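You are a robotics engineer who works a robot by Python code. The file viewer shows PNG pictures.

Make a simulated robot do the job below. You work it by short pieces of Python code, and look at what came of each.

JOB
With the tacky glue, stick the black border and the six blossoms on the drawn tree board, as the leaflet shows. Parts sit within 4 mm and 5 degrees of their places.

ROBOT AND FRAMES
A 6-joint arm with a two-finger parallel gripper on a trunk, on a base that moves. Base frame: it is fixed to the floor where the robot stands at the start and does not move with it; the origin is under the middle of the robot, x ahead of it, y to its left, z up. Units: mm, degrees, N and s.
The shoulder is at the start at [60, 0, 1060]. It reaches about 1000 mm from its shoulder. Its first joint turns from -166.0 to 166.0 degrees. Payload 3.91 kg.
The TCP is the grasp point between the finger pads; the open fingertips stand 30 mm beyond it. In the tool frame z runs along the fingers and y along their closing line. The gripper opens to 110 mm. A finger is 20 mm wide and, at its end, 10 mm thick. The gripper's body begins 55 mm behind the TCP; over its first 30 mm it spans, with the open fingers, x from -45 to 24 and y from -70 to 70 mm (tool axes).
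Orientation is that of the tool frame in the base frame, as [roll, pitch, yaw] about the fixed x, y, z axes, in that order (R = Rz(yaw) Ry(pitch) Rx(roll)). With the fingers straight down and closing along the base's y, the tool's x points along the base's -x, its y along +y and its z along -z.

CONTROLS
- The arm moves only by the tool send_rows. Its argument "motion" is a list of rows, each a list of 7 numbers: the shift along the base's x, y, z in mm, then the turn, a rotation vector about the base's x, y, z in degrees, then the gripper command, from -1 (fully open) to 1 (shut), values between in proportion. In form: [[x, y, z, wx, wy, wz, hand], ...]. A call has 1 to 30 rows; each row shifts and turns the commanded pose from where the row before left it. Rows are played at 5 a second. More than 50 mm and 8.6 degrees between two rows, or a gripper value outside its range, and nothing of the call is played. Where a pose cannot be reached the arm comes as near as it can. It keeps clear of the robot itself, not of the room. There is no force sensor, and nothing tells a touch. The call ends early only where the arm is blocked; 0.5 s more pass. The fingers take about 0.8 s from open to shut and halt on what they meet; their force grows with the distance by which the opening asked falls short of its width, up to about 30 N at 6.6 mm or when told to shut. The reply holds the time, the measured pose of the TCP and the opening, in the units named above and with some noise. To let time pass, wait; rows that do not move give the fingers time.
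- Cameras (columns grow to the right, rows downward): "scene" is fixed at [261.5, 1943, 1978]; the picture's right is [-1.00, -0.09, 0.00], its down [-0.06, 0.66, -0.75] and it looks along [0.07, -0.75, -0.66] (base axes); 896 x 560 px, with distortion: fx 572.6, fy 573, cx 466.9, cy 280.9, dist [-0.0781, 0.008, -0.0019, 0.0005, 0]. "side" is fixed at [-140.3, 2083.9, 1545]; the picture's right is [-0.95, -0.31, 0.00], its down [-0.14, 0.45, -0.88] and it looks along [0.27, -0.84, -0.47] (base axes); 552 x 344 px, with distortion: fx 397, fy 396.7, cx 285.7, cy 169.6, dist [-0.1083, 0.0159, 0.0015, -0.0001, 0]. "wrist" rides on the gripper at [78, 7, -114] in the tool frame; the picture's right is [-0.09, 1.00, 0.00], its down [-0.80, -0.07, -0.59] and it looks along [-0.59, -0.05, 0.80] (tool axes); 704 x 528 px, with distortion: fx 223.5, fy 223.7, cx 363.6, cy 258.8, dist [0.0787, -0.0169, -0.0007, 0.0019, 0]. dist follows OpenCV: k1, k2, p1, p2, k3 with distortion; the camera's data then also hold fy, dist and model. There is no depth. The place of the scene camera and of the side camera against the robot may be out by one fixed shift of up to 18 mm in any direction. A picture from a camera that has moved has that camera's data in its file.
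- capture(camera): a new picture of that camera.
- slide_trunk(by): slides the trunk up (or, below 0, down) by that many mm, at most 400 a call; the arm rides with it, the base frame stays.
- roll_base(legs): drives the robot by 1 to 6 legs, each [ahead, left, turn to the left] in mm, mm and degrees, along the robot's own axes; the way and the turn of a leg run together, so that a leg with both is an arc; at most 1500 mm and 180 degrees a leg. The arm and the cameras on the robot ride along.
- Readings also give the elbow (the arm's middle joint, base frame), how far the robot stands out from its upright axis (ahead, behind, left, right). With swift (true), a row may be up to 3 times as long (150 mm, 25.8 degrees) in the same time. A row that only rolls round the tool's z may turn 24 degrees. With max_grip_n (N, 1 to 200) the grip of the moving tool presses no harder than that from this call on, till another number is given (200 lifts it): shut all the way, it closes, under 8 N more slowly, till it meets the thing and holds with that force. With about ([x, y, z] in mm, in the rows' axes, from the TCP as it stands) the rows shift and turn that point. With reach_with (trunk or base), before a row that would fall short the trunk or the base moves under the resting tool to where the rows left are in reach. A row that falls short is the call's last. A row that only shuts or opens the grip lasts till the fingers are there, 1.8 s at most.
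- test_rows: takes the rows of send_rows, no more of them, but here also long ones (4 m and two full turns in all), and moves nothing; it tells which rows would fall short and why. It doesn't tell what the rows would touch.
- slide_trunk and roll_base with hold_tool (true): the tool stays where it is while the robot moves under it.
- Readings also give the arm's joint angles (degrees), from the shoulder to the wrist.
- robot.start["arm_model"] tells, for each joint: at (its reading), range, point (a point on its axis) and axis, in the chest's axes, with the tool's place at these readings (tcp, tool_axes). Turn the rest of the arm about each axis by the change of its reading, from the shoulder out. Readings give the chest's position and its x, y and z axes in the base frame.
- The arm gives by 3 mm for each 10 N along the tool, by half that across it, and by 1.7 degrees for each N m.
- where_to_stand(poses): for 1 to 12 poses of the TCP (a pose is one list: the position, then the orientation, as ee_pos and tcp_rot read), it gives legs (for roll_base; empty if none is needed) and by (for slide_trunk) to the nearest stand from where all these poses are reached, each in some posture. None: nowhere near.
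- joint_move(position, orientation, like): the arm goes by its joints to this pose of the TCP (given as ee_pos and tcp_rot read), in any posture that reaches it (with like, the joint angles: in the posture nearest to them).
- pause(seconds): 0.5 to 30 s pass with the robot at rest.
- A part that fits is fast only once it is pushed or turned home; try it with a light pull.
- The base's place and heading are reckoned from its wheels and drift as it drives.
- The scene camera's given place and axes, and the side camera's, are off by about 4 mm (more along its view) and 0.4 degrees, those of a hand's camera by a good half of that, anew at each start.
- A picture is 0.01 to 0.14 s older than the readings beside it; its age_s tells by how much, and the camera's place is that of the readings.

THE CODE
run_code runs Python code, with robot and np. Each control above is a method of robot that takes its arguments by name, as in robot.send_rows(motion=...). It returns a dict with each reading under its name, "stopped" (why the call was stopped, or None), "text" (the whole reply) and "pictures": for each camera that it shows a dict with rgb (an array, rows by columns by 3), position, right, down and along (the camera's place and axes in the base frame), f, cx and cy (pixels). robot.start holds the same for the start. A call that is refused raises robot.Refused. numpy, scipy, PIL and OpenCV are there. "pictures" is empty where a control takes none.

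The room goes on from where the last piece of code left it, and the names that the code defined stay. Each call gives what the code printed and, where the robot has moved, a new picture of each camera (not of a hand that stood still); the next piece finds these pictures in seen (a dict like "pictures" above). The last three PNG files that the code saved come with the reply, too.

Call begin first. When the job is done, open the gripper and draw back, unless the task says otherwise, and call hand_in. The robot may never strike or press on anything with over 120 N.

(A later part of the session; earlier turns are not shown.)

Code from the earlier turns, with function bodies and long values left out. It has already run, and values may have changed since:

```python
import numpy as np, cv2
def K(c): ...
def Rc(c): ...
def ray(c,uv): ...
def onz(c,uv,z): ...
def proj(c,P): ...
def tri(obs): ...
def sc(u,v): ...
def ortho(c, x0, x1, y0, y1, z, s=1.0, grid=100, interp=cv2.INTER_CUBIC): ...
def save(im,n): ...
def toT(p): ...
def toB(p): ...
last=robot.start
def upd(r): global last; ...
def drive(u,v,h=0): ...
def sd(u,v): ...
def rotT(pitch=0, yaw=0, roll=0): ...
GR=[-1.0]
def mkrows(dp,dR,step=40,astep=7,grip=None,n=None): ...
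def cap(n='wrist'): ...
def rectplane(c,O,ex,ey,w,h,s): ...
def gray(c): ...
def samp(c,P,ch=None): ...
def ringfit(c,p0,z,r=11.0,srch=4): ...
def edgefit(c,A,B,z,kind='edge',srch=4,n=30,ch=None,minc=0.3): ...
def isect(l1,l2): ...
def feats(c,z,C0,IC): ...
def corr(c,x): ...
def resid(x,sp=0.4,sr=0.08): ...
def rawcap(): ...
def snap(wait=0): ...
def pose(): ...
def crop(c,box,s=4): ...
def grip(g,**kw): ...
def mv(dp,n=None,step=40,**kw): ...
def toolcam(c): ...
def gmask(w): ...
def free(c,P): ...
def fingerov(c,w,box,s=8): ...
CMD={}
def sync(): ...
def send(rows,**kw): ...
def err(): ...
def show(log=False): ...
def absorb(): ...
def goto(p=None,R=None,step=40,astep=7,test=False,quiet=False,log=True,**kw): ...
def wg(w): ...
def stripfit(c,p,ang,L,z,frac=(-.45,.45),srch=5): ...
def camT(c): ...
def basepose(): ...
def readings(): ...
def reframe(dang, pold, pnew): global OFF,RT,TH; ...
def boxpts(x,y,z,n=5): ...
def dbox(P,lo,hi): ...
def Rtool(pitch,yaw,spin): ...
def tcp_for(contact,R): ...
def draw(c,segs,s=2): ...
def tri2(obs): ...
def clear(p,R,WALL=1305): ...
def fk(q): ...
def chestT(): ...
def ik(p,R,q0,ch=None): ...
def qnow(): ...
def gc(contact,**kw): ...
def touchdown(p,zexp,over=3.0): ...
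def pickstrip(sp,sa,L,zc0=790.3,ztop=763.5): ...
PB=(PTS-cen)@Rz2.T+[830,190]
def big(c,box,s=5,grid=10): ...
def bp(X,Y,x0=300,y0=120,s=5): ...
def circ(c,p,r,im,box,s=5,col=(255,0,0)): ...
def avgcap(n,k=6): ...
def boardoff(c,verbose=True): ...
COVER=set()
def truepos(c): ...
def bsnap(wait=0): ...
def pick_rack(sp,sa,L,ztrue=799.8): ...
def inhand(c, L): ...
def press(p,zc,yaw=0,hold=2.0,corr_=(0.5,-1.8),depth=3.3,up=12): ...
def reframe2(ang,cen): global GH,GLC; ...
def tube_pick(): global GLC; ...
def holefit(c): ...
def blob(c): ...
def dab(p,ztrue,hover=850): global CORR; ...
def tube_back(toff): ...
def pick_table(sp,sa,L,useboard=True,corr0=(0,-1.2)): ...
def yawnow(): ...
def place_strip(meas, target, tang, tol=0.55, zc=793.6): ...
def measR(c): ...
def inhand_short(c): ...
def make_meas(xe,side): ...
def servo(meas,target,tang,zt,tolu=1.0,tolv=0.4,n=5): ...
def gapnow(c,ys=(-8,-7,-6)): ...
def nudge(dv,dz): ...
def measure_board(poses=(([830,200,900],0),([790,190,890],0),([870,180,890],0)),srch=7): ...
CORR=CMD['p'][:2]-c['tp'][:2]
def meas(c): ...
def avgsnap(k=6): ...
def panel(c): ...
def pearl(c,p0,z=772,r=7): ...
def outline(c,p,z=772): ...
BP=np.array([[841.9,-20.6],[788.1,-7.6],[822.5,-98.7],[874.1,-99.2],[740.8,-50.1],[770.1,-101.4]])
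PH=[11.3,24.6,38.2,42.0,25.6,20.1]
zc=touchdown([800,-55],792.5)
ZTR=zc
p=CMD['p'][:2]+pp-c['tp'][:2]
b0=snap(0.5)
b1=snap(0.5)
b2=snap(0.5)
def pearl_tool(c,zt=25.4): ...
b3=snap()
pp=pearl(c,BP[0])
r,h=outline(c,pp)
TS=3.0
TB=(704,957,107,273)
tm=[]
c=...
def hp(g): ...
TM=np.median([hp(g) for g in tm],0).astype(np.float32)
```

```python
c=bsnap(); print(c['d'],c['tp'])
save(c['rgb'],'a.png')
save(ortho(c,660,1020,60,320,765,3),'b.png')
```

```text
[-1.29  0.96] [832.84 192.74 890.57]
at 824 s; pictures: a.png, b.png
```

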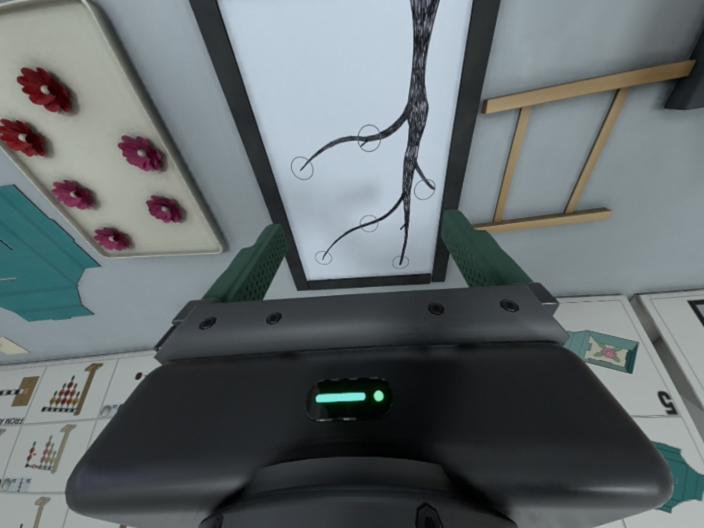

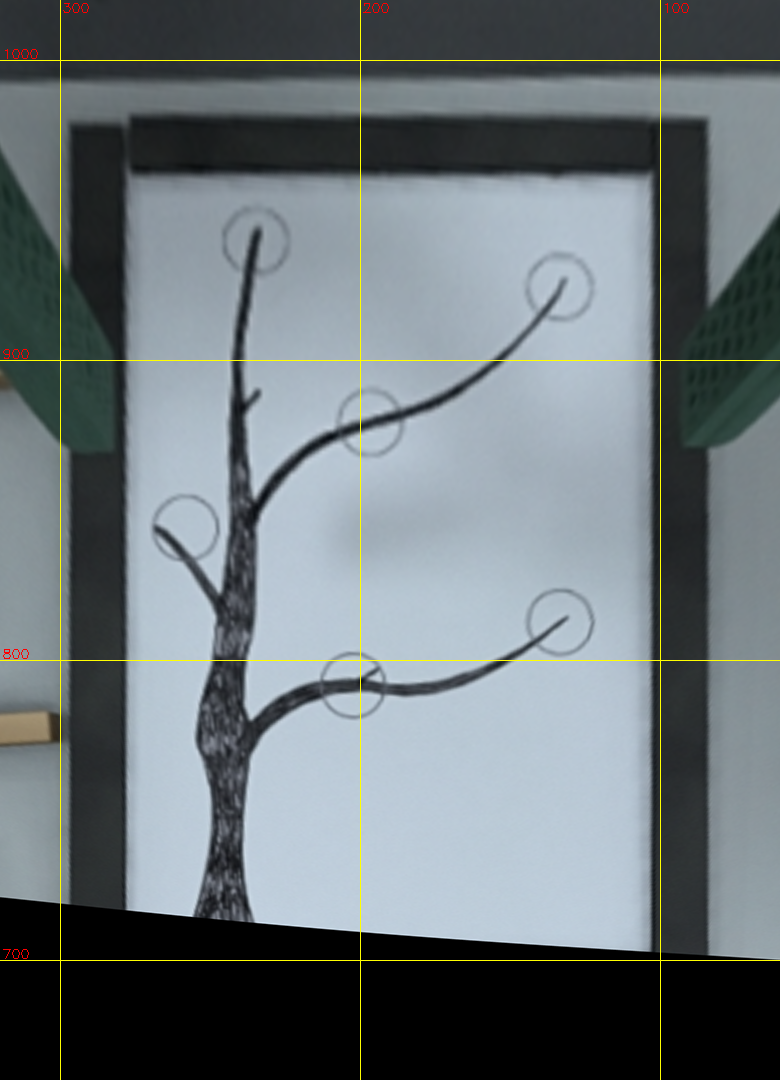

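```python
print(TM.shape,TM.dtype,TB,TS)
def tmatch(c,srch=6,verbose=False):
    im=ortho(c,*TB,765,TS,grid=0); f=im.astype(np.float32)
    g=cv2.cvtColor(im,cv2.COLOR_RGB2GRAY).astype(np.float32)
    xs=np.arange(TB[1],TB[0],-1/TS); ys=np.arange(TB[3],TB[2],-1/TS); X,Y=np.meshgrid(xs,ys,indexing='ij')
    P=np.c_[X.ravel(),Y.ravel(),np.full(X.size,765.)]
    m=free(c,P).reshape(X.shape)
    red=((f[...,0]-f[...,1])>12)
    m=m&(cv2.dilate(red.astype(np.uint8),np.ones((25,25),np.uint8))==0)
    m=cv2.erode(m.astype(np.uint8),np.ones((7,7),np.uint8))>0
    g2=g.copy(); g2[~m]=0
    H=(hp(g2+1)*m).astype(np.float32); T=TM.astype(np.float32)
    k=int(srch*TS); Tp=cv2.copyMakeBorder(T,k,k,k,k,cv2.BORDER_CONSTANT,value=0)
    num=cv2.matchTemplate(Tp,H,cv2.TM_CCORR); den=cv2.matchTemplate(Tp*Tp,m.astype(np.float32),cv2.TM_CCORR)
    s=num/np.sqrt(np.maximum(den,1e-3)*(H*H).sum()+1e-6)
    i,j=np.unravel_index(np.argmax(s),s.shape)
    if min(i,j)==0 or max(i,j)==2*k: return None,0,0
    di=0.5*(s[i-1,j]-s[i+1,j])/(s[i-1,j]-2*s[i,j]+s[i+1,j]); dj=0.5*(s[i,j-1]-s[i,j+1])/(s[i,j-1]-2*s[i,j]+s[i,j+1])
    d=np.array([(i+di-k)/TS,(j+dj-k)/TS])
    return d,float(s[i,j]),float((T*m).sum()/T.sum())
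c=snap(); import time; t0=time.time(); print(tmatch(c),time.time()-t0,boardoff(c))
```

```text
(759, 498) float32 (704, 957, 107, 273) 3.0
board offset [-1.27  0.94] 6 true tcp [832.82 192.76] cmd [830. 195.]
(array([-1.23,  0.97]), 0.9968321323394775, 0.9280209541320801) 0.3221006393432617 [-1.27  0.94]
at 824 s; pictures: none, as the robot has not moved
```

```python
boardoff_rings=boardoff
def boardoff(c,verbose=True):
    if 'bo' not in c:
        d,s,fr=tmatch(c)
        c['bo']=d if (d is not None and s>0.85 and fr>0.15) else None; c['bos']=(round(s,3),round(fr,2))
    if verbose: print('board off',c['bo'],c['bos'])
    return c['bo']
def truepos(c):
    d=boardoff(c,False); return c['tp'][:2]-(d if d is not None else 0)
def gluedot(j,yaw_back=0):
    global CORR
    zt,ta,tb=tube_pick()
    goto([*PB[j],890],quiet=True); goto([*PB[j],868],quiet=True)
    c=bsnap(); CORR=CMD['p'][:2]-c['tp'][:2]+np.array([0.8,0]); print('corr',CORR,c['bos'])
    cd=dab(PB[j]+[0.8,0],zt-5.8); td=last['clock']
    goto([*CMD['p'][:2],897],quiet=True); c2=bsnap()
    r=tube_back(np.array([-1.0,0.]))
    save(ortho(c2,PB[j][0]-30,PB[j][0]+30,PB[j][1]-30,PB[j][1]+30,765,8,grid=0),'a.png')
    save(np.hstack([ta['rgb'],r[2]['rgb']]),'b.png')
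    return td,cd,c2,r
td,cd,c2,r=gluedot(0)
save(cd['rgb'],'c.png'); print(last['clock'])
```

```text
width 23.6
tube picked [985.27 -17.16] true [987.26 -19.84 845.7 ] w 23.3
corr [-1.34  2.11] (0.986, 0.37)
dab [940.65 235.23] true [941.27 234.51] z 840.8 blob 65 t 839.5
hole [985.4  -19.42] 17.666666666666668 off [-1.43 -2.75]
[1.98 0.18 5.06] [ 2.44 -0.48  2.96]
width 43.4
847.5
at 848 s; pictures: scene, wrist, side, a.png, b.png, c.png
```

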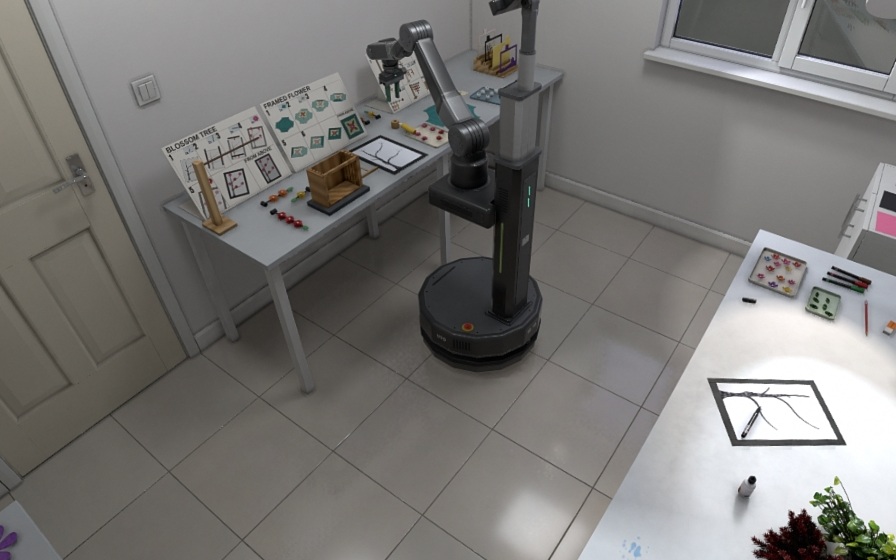

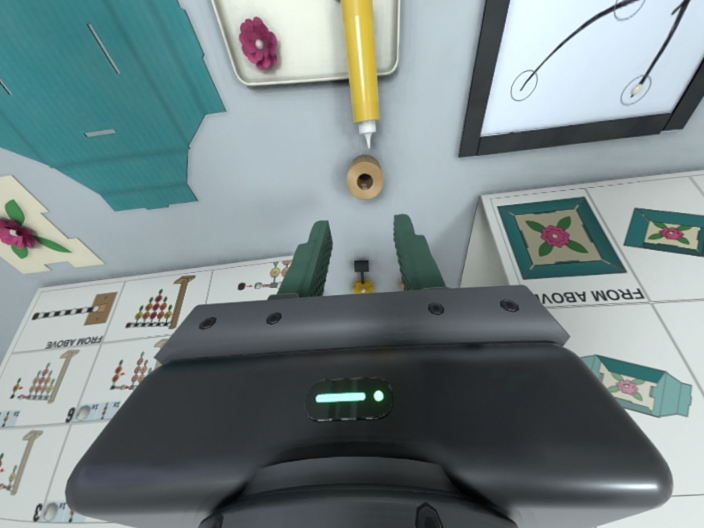

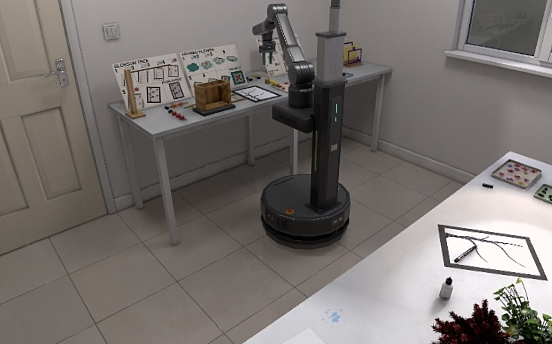

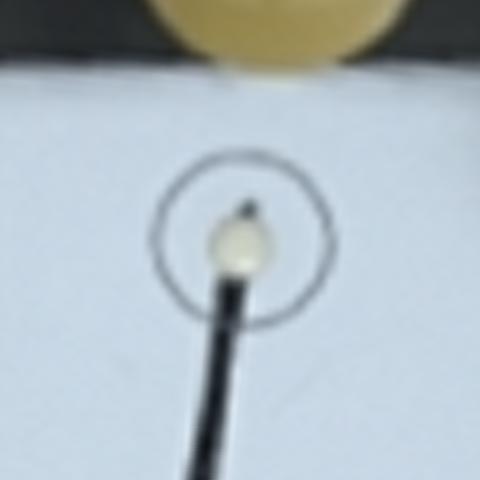

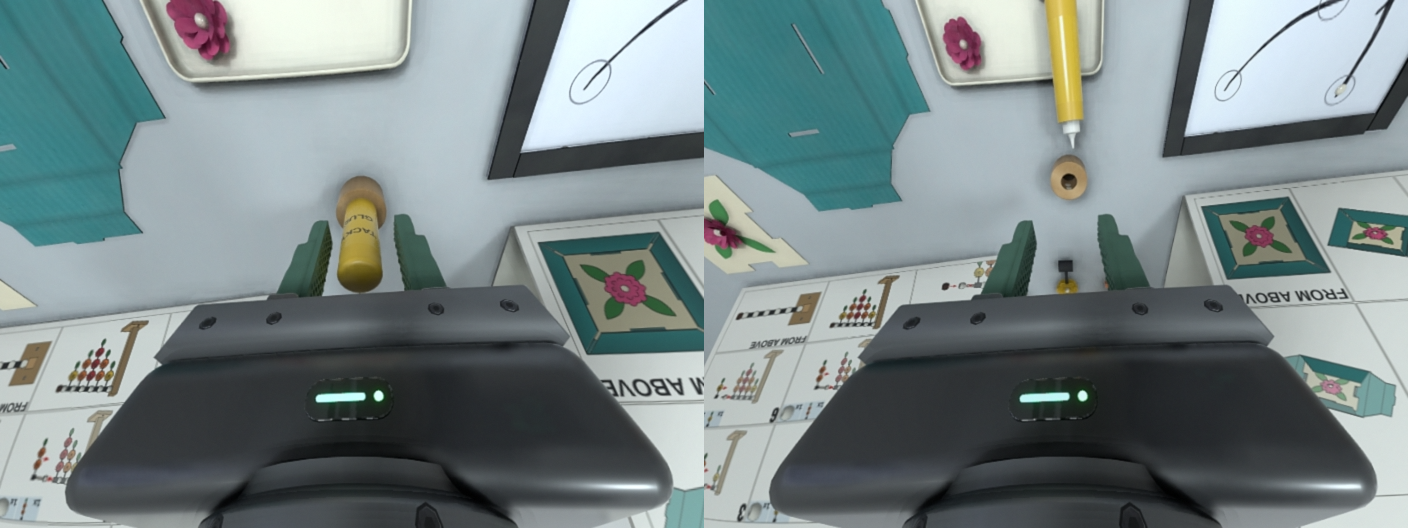

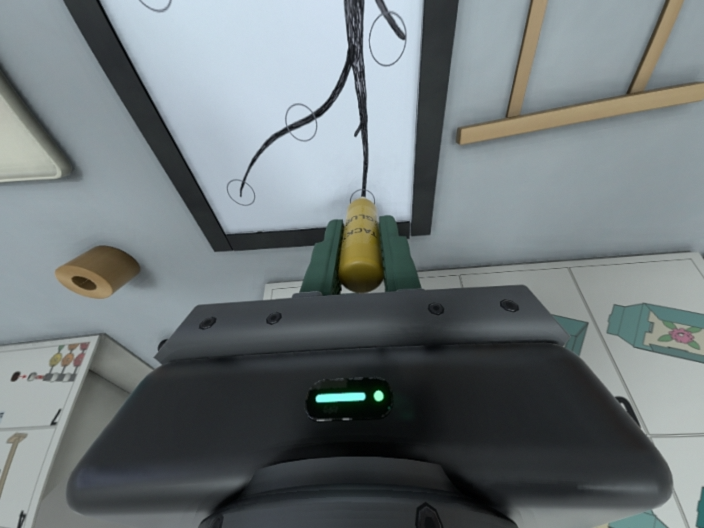

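```python
cA=snap(); rr_=r
goto([900,-30,925],quiet=True); cB=snap()
save(ortho(cB,720,1020,-140,50,772,3,grid=50),'a.png')
save(np.hstack([big(rr_[0],(290,120,440,300),4),big(rr_[1],(290,120,440,300),4)]),'b.png')
print(last['clock'], rr_[0]['tp'],rr_[1]['tp'])
```

```text
848.6 [987.83 -16.67 897.36] [986.44 -20.28 849.02]
at 849 s; pictures: scene, wrist, side, a.png, b.png
```

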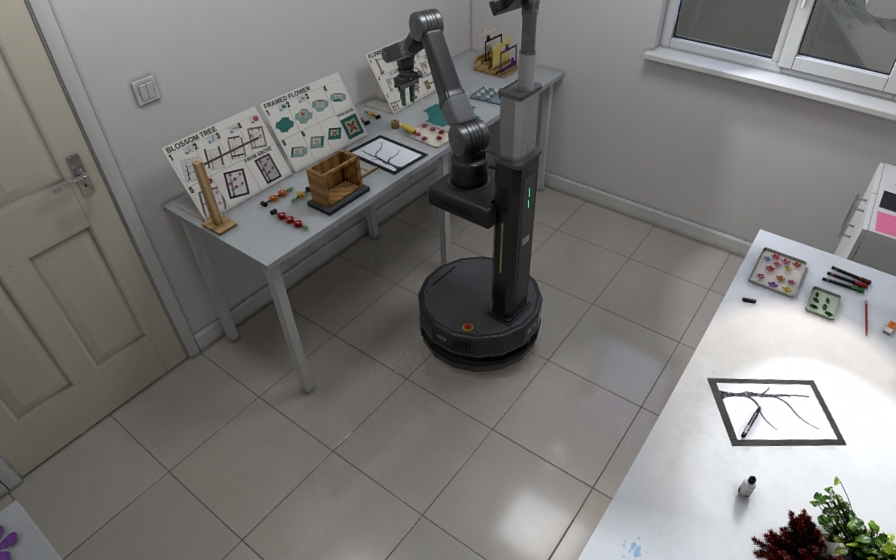

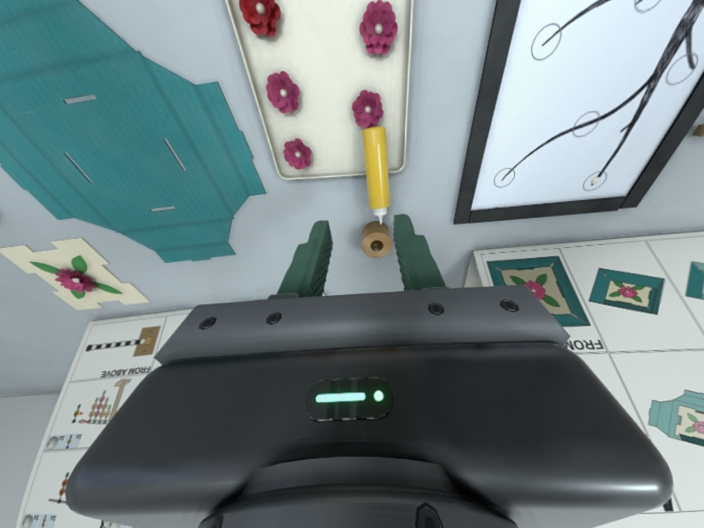

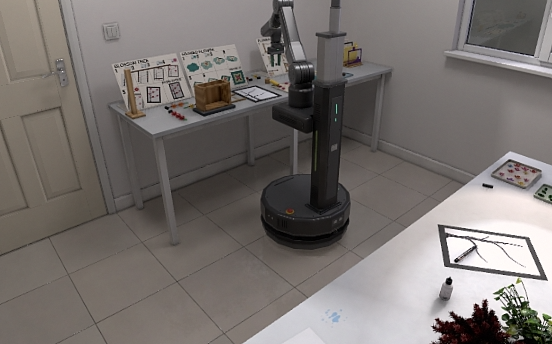

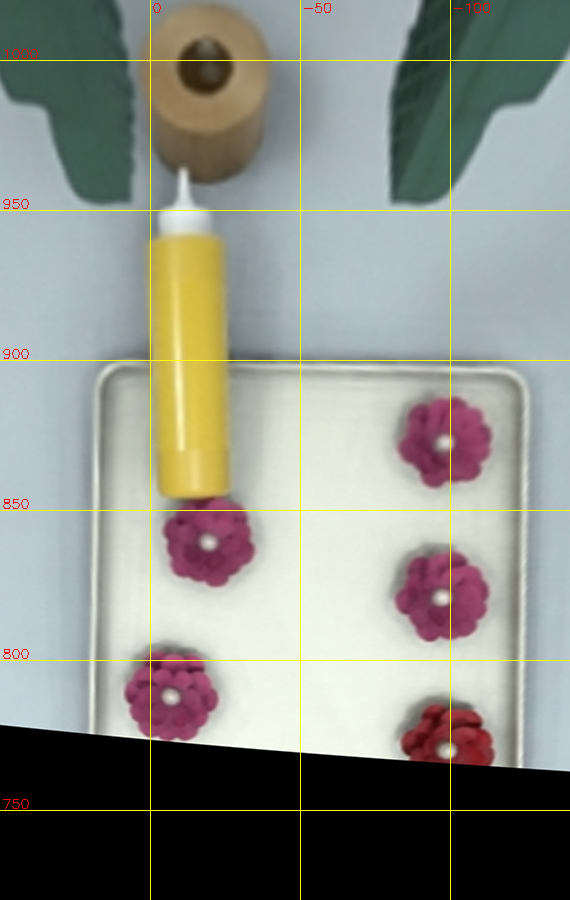

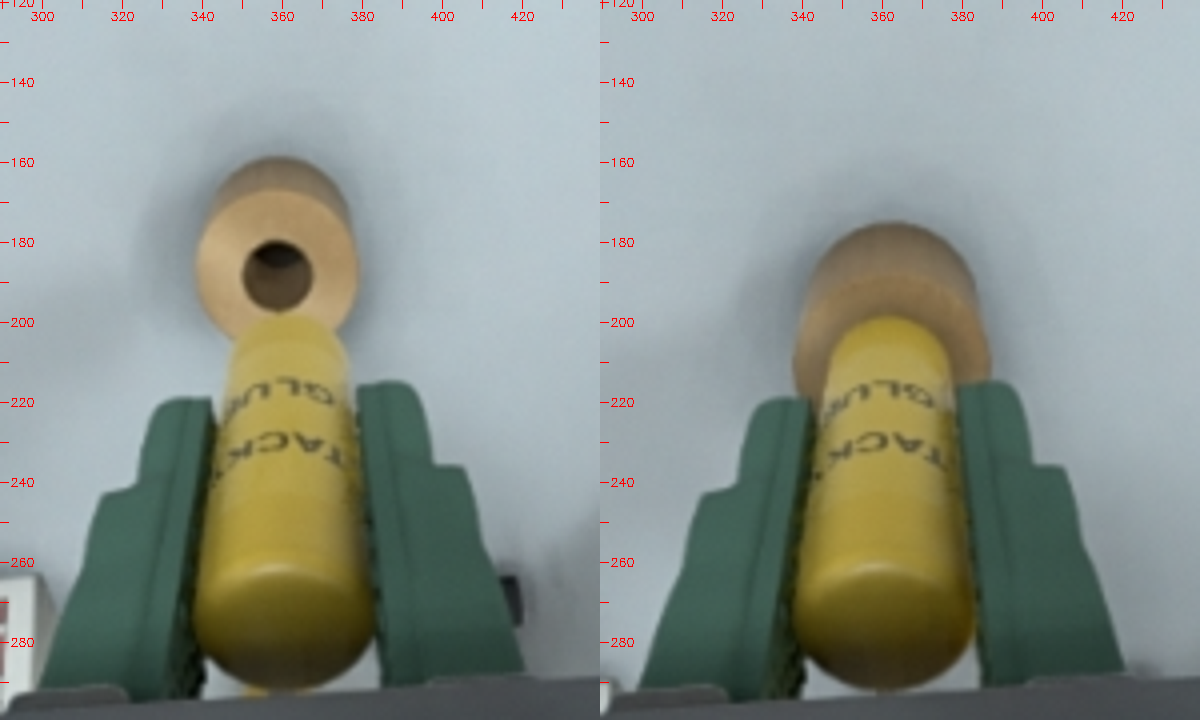

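```python
def bpick(i,yawf=-90,w=39,off=(0,0)):
    yaw=yawf-(30-PH[i]); off=np.array(off,float)
    GR[0]=wg(w)
    goto([*(BP[i]+off),860],rotT(0,yaw),quiet=True,step=45,astep=8.3,max_grip_n=12)
    goto([*(BP[i]+off),815],quiet=True,step=23)
    c=snap(); pp=pearl(c,BP[i]); e=pp+off-c['tp'][:2]; ez=c['tp'][2]-815; print('pearl',pp,'e',e,'ez',ez)
    assert np.abs(e).max()<6
    p=CMD['p'][:2]+e
    goto([*p,806],quiet=True,step=10); c=snap(); e2=pp+off-c['tp'][:2]; ez=(ez+c['tp'][2]-806)/2
    if np.abs(e2).max()>0.8: p=p+0.6*e2
    goto([*p,797.9-ez],quiet=True,step=5); c0=snap()
    grip(1,max_grip_n=5); c1=snap()
    goto([*p,808],quiet=True,step=6); goto([*p,835],quiet=True,step=15); c2=snap(); pt=pearl_tool(c2)
    print('true',c0['tp'],c1['tp'],'w',last['width'],'in hand',pt,'t',last['clock'])
    return c1['tp'][2],pt,c0,c2
def bhover(j,pt,yawf=-90):
    goto([*PB[j],835],rotT(0,yawf),quiet=True,step=40)
    goto([*PB[j],812],quiet=True,step=12)
    c=bsnap(); s=(c['tp']+c['tR']@np.r_[pt,29])[:2]; print('hover',s,'err',s-PB[j],c['bos'],c['tp'][2])
    return c,s
zg,pt,c0,c2=bpick(2)
c,s=bhover(0,pt)
save(np.hstack([big(c0,(270,130,460,300),3),big(c2,(270,130,460,300),3)]),'a.png'); print(last['clock'])
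```

```text
pearl [822.33 -95.9 ] e [-1.07  2.62] ez 1.514301674701187
width 29.3
true [821.64 -96.25 798.4 ] [822.42 -97.38 797.02] w 29.3 in hand [-1.05  0.48] t 856.4
hover [938.37 230.31] err [-1.49 -4.92] (0.992, 0.87) 812.219295184267
860.2
at 860 s; pictures: scene, wrist, side, a.png
```

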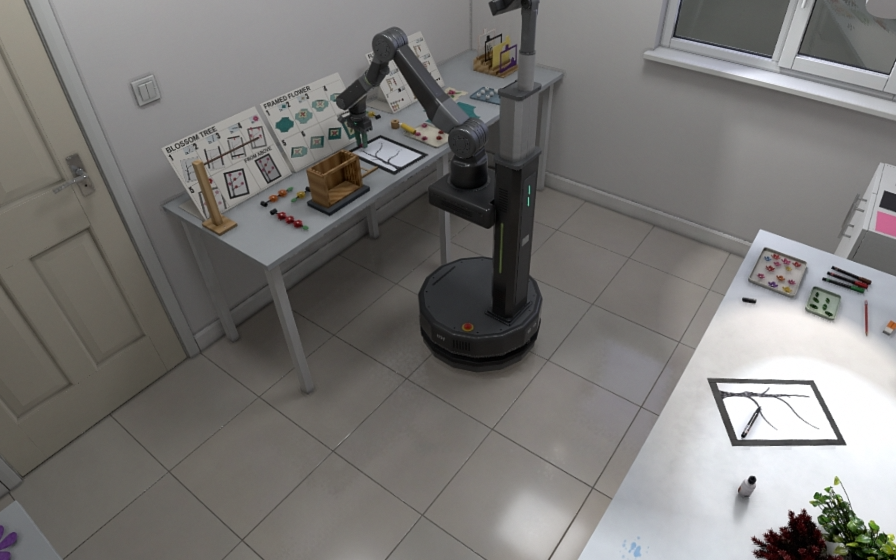

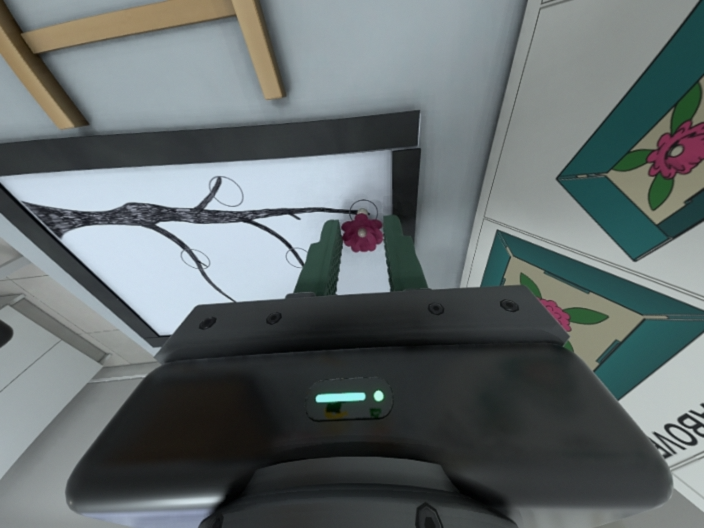

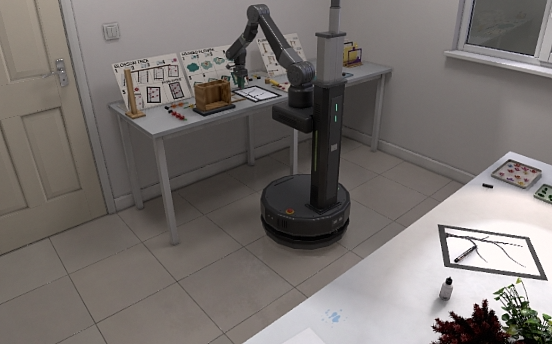

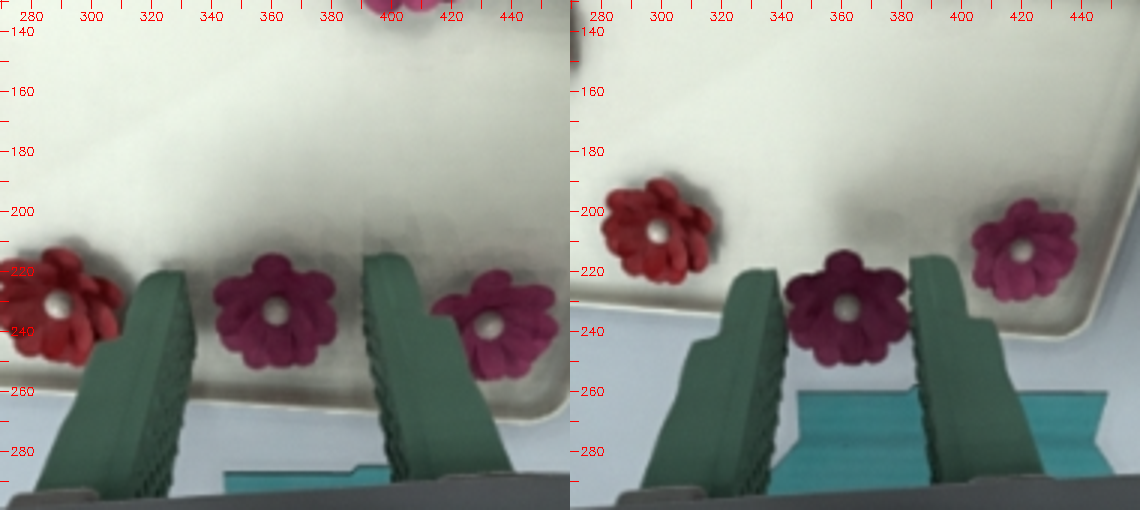

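```python
def arcfit(c,p0,r=11.0,srch=4):
    a=np.linspace(0,2*np.pi,72,endpoint=False); e=np.c_[np.cos(a),np.sin(a),0*a]; P0=np.r_[p0[:2],765.]
    f=c['rgb'].astype(np.float32); redm=cv2.dilate(((f[...,0]-f[...,1])>10).astype(np.uint8),np.ones((5,5),np.uint8)).astype(np.float32)
    ok=free(c,P0+e*r)&free(c,P0+e*(r+3))&(samp(c,P0+e*r,redm)<0.1)&(samp(c,P0+e*(r-2),redm)<0.1)
    if ok.sum()<12: return None,int(ok.sum())
    e=e[ok]
    def sc_(d):
        P=P0+np.r_[d[0],d[1],0]; v=0.5*(samp(c,P+e*(r+1.8))+samp(c,P+e*(r-1.8)))-samp(c,P+e*r); return -np.nanmean(np.clip(v,-10,45))
    b=min([(sc_((i,j)),i,j) for i in np.arange(-srch,srch+.1,.5) for j in np.arange(-srch,srch+.1,.5)])
    return np.array(b[1:]),int(ok.sum())
def bpos(c,pt): return (c['tp']+c['tR']@np.r_[pt,29])[:2]
print('arc',arcfit(c,PB[0]),c['d'],err())
p=CMD['p'][:2]+(PB[0]-s)
goto([*p,815],quiet=True); goto([*p,812],quiet=True); c=bsnap(); s=bpos(c,pt); print(s-PB[0],c['d'],c['bos'],'arc',arcfit(c,PB[0]),c['tp'],last['clock'])
save(ortho(c,900,980,195,275,765,6,grid=0),'a.png')
```

```text
arc (array([ 0., -1.]), 35) [-0.2  1.3] [-1.97 -2.64  0.46 -0.17  0.2   0.16]
[2.12 1.78] [-1.17  0.27] (0.991, 0.85) arc (array([ 1. , -0.5]), 18) [941.58 238.16 813.28] 861.4
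at 861 s; pictures: scene, wrist, side, a.png
```

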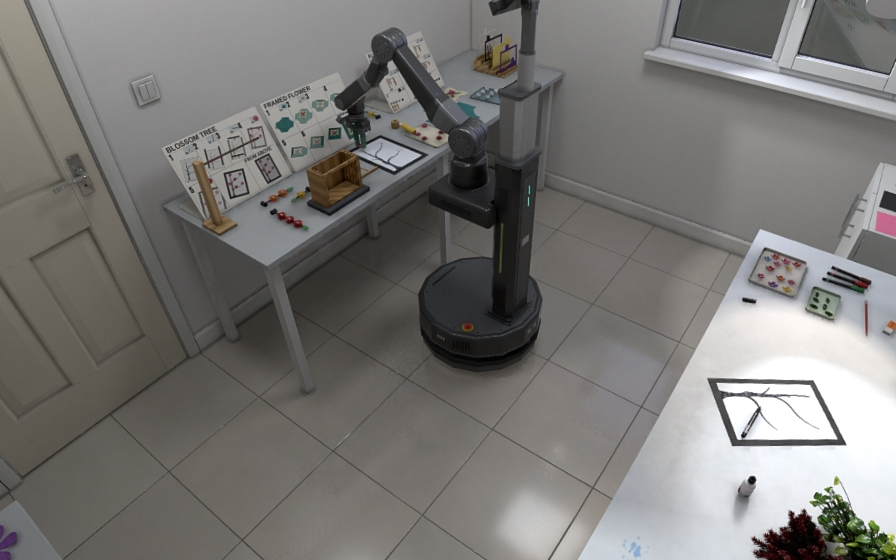

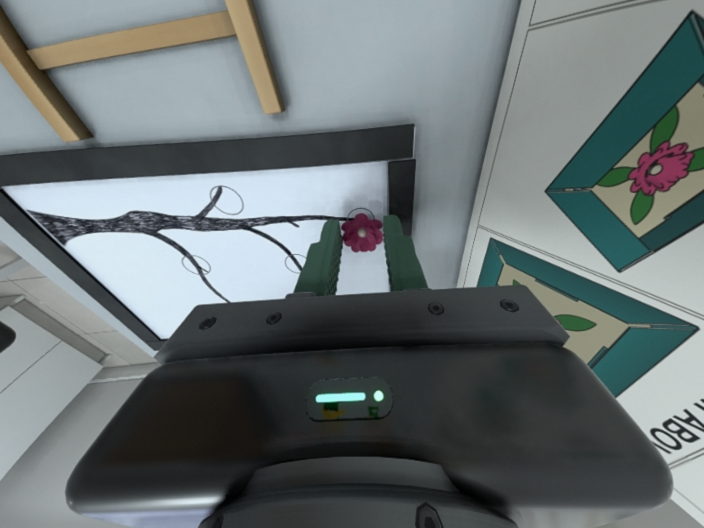

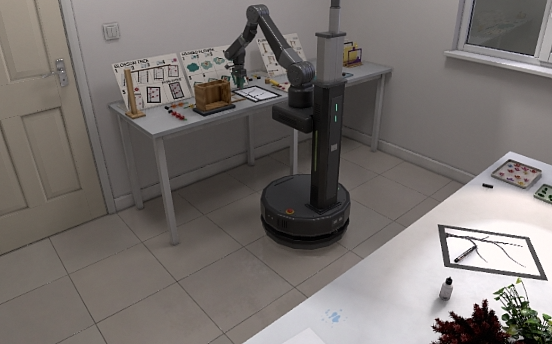

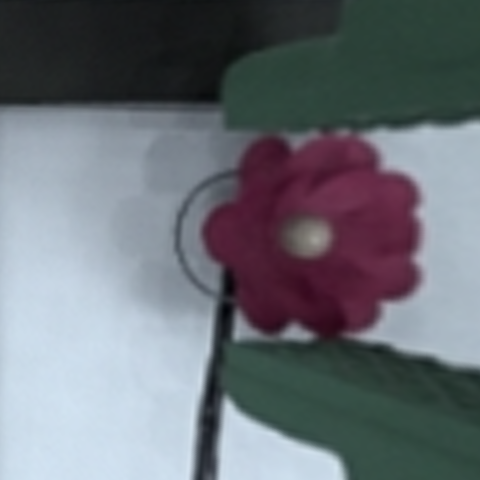

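```python
def bset(j,pt,zg,doff,p,hold=3.0):
    T=PB[j]+doff
    goto([*p,803.5],quiet=True,step=9); c=bsnap(); s=bpos(c,pt); ez=c['tp'][2]-803.5; print('low',s-T,ez)
    for it in range(3):
        if np.abs(s-T).max()<1.0: break
        p=p+0.6*(T-s); goto([*p,805.5],quiet=True); goto([*p,803.5],quiet=True); c=bsnap(); s=bpos(c,pt); ez=(ez+c['tp'][2]-803.5)/2; print('low',s-T,ez)
    p=p+0.4*(T-s)
    goto([*p,zg-ez+0.5],quiet=True,step=3); goto([*p,zg-ez-2.2],quiet=True,step=1.5); tc=last['clock']
    upd(robot.pause(seconds=hold)); c1=bsnap(); print('pressed',bpos(c1,pt)-T,'z',c1['tp'][2],'cmd',CMD['p'][2],'free ez',ez,'in hand',pearl_tool(c1),'t',tc)
    goto([*p,zg-ez-0.3],quiet=True)
    grip(wg(38),max_grip_n=12); goto([*p,835],quiet=True,step=15); c2=bsnap(); print('pearl',pearl(c2,PB[j])-PB[j],c2['d'])
    COVER.add(j); return c1,c2
c1,c2=bset(0,pt,797.7,np.array([0.5,-0.7]),CMD['p'][:2]+[-1.2,-1.8])
save(np.hstack([big(c1,(270,130,460,300),3),big(c2,(270,130,460,300),3)]),'a.png'); print(last['clock'])
```

```text
low [0.58 1.54] 0.574072157644423
low [-0.31 -0.41] 0.34951603608038795
pressed [0.7  0.05] z 796.2051364016736 cmd 795.1504839639197 free ez 0.34951603608038795 in hand [-1.07  0.45] t 864.4
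width 37.9
pearl [ 1.94 -0.68] [-0.84  0.15]
869.7
at 870 s; pictures: scene, wrist, side, a.png
```

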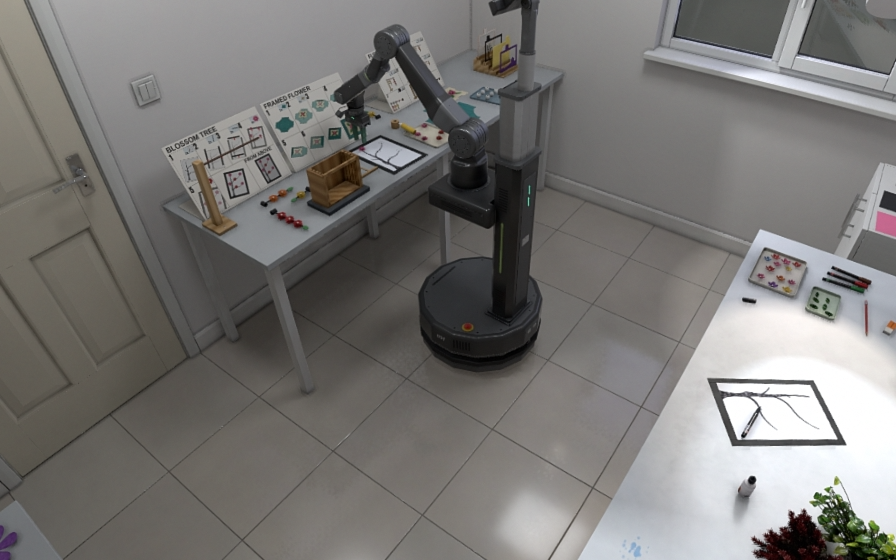

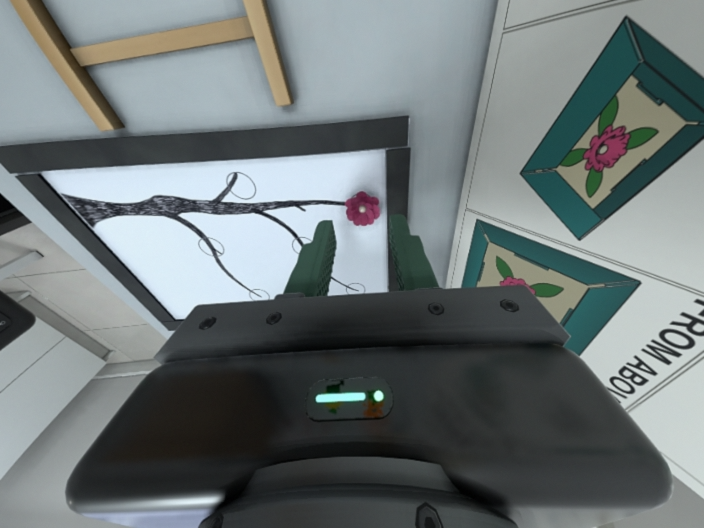

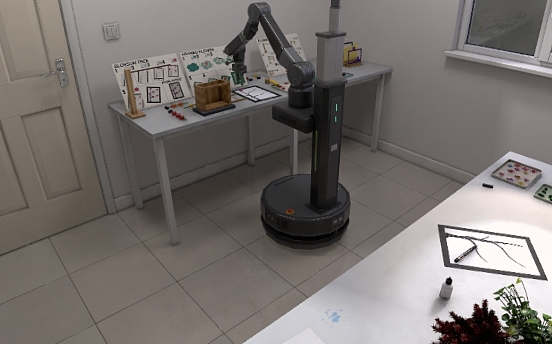

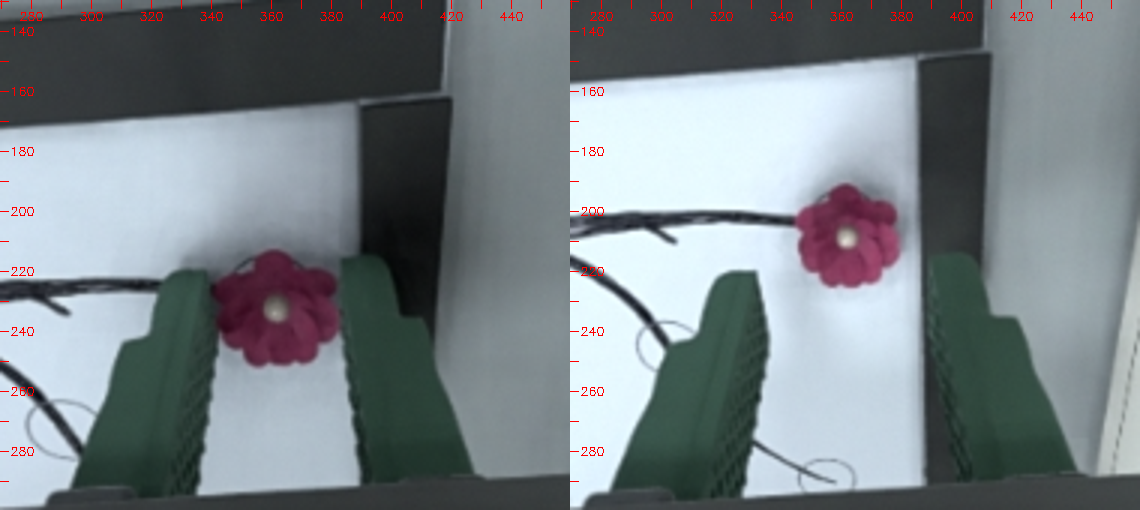

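```python
p=CMD['p'][:2].copy()
goto([*p,806],quiet=True,step=15); goto([*p,798.5],quiet=True,step=5); c=bsnap(); print(c['tp'],err()[:3],pearl_tool(c))
grip(1,max_grip_n=5)
for z in (797,795.5,794.3):
    goto([*p,z],quiet=True); upd(robot.pause(seconds=0.5)); c=snap(); print(z,c['tp'].round(2),err()[:3],pearl_tool(c))
upd(robot.pause(seconds=1.5)); c=snap(); print(c['tp'].round(2),err()[:3],pearl_tool(c))
goto([*p,797],quiet=True); grip(wg(38),max_grip_n=12); goto([*p,835],quiet=True,step=15); c2=bsnap(); print('pearl',pearl(c2,PB[0])-PB[0],c2['d'],last['clock'])
```

```text
[940.26 236.55 800.3 ] [ 1.01 -1.13  1.35] [0.37 0.93]
width 29.5
797 [941.28 236.25 799.32] [ 1.44 -1.35  2.16] [0.15 0.72]
795.5 [941.6  235.5  797.82] [ 1.9  -1.45  3.01] [-0.26  0.48]
794.3 [940.81 236.78 798.37] [ 0.64 -1.06  4.23] [-0.54  0.55]
[940.9  236.82 798.38] [ 0.71 -1.08  4.19] [-0.56  0.55]
width 38.2
pearl [-0.74 -1.65] [3.9  2.72] 879.0
at 879 s; pictures: scene, wrist, side
```

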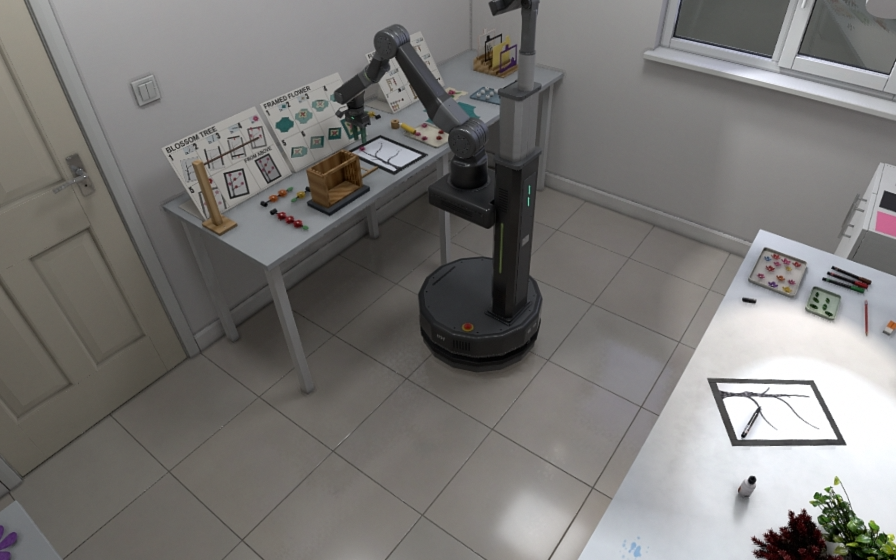

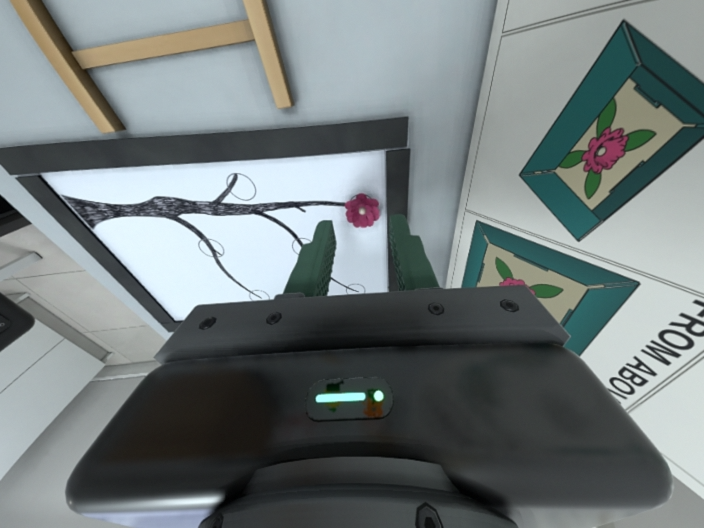

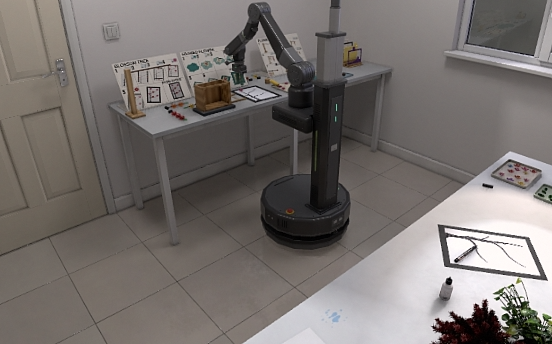

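```python
def nadir(P,yaw=-90,z=845):
    R=rotT(0,yaw); off=(R@np.array([76,7,0]))[:2]
    goto([*(np.array(P)-off),z],R,quiet=True); return bsnap(0.5)
def bcheck(j,yaw=-90):
    c=nadir(PB[j],yaw); pp=pearl(c,PB[j]); r,h=outline(c,pp); 
    print(j,'err',pp-PB[j],'outline off',np.round([h[0].real,h[0].imag],1),'phase %.1f'%(np.degrees(np.angle(h[2]))/6%60),'amp %.2f'%abs(h[2]),c['d'],c['bos'],'cam',c['position'].round(0))
    return c
c=bcheck(0)
im=ortho(c,780,1000,100,300,765,4,grid=0)
for q in PB[:6]: cv2.circle(im,(int((300-q[1])*4),int((1000-q[0])*4)),44,(0,255,0),1)
save(im,'a.png')
```

```text
0 err [ 0.2  -2.56] outline off [ 0.3 -0. ] phase 31.0 amp 0.73 [ 1.31 -0.23] (0.983, 0.95) cam [942. 236. 959.]
at 881 s; pictures: scene, wrist, side, a.png
```

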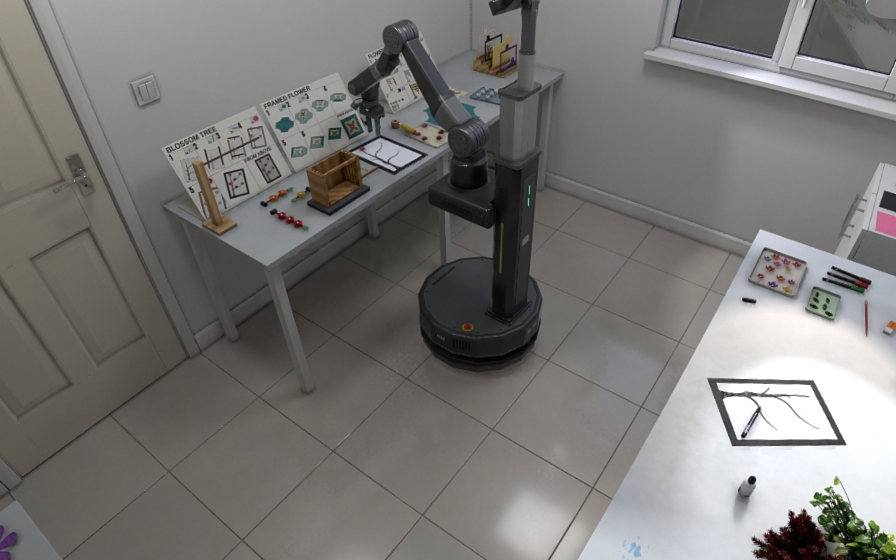

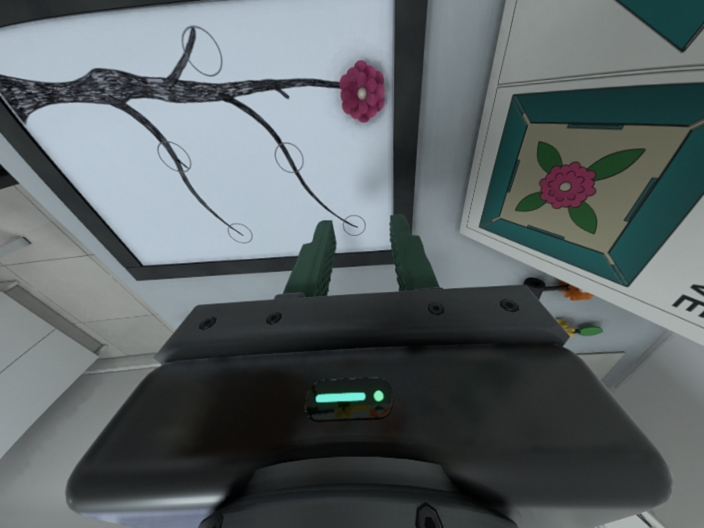

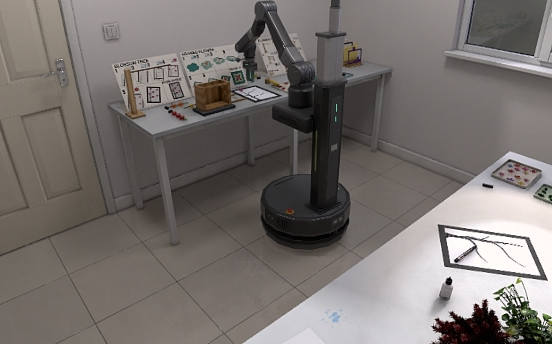

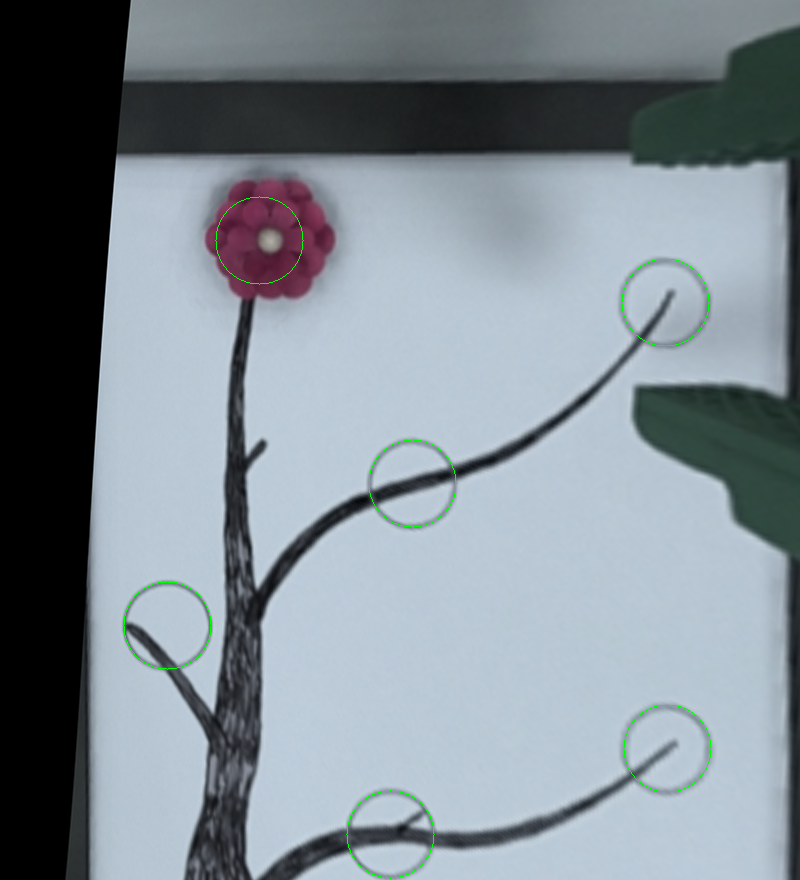

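```python
goto([905,-30,850],rotT(0,-90),quiet=True); v1=snap(0.5)
goto([905,-90,850],quiet=True); v2=snap(0.5)
goto([905,-150,850],quiet=True); v3=snap(0.5)
save(ortho(v2,810,1020,-60,40,783,5,grid=50),'a.png')
save(ortho(v1,810,1020,-60,40,783,5,grid=50),'b.png')
save(np.vstack([v1['rgb'][:300],v2['rgb'][:300],v3['rgb'][:300]]),'c.png')
print(last['clock'],last.keys()); print(robot.start['arm_model'])
```

```text
886.3 dict_keys(['stopped', 'text', 'clock', 'ee_pos', 'tcp_rot', 'width', 'joint angles', 'elbow', 'trunk travel left (down, up)', 'robot x, y, heading', 'stands out', 'chest position', 'chest axes', 'pictures'])
{'at': [11.07, 22.81, 0.0, 93.28, 0.0, 63.91, -11.07], 'range': [[-164.0, 164.0], [-84.0, 118.0], [0.0, 0.0], [2.0, 152.0], [-164.0, 164.0], [-115.0, 115.0], [-172.0, 172.0]], 'point': [[59.3, 0.3, -179.8], [59.2, 0.4, 0.2], [108.2, -9.2, 119.1], [177.2, -22.7, 416.0], [257.3, -38.3, 320.5], [460.6, -144.5, 213.0], [460.7, -144.5, 143.0]], 'axis': [[0.0008, -0.0003, -1.0], [0.192, 0.9814, -0.0002], [0.0, 0.0, 0.0], [0.192, 0.9814, -0.0002], [0.8817, -0.1726, -0.4391], [0.192, 0.9814, -0.0002], [0.0007, -0.0004, -1.0]], 'slides': [False, False, False, False, False, False, False], 'tcp': [460.8, -144.5, 8.0], 'tool_axes': [[-1.0, 0.0, -0.0007], [0.0, 1.0, -0.0004], [0.0007, -0.0004, -1.0]]}
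at 886 s; pictures: scene, wrist, side, a.png, b.png, c.png
```

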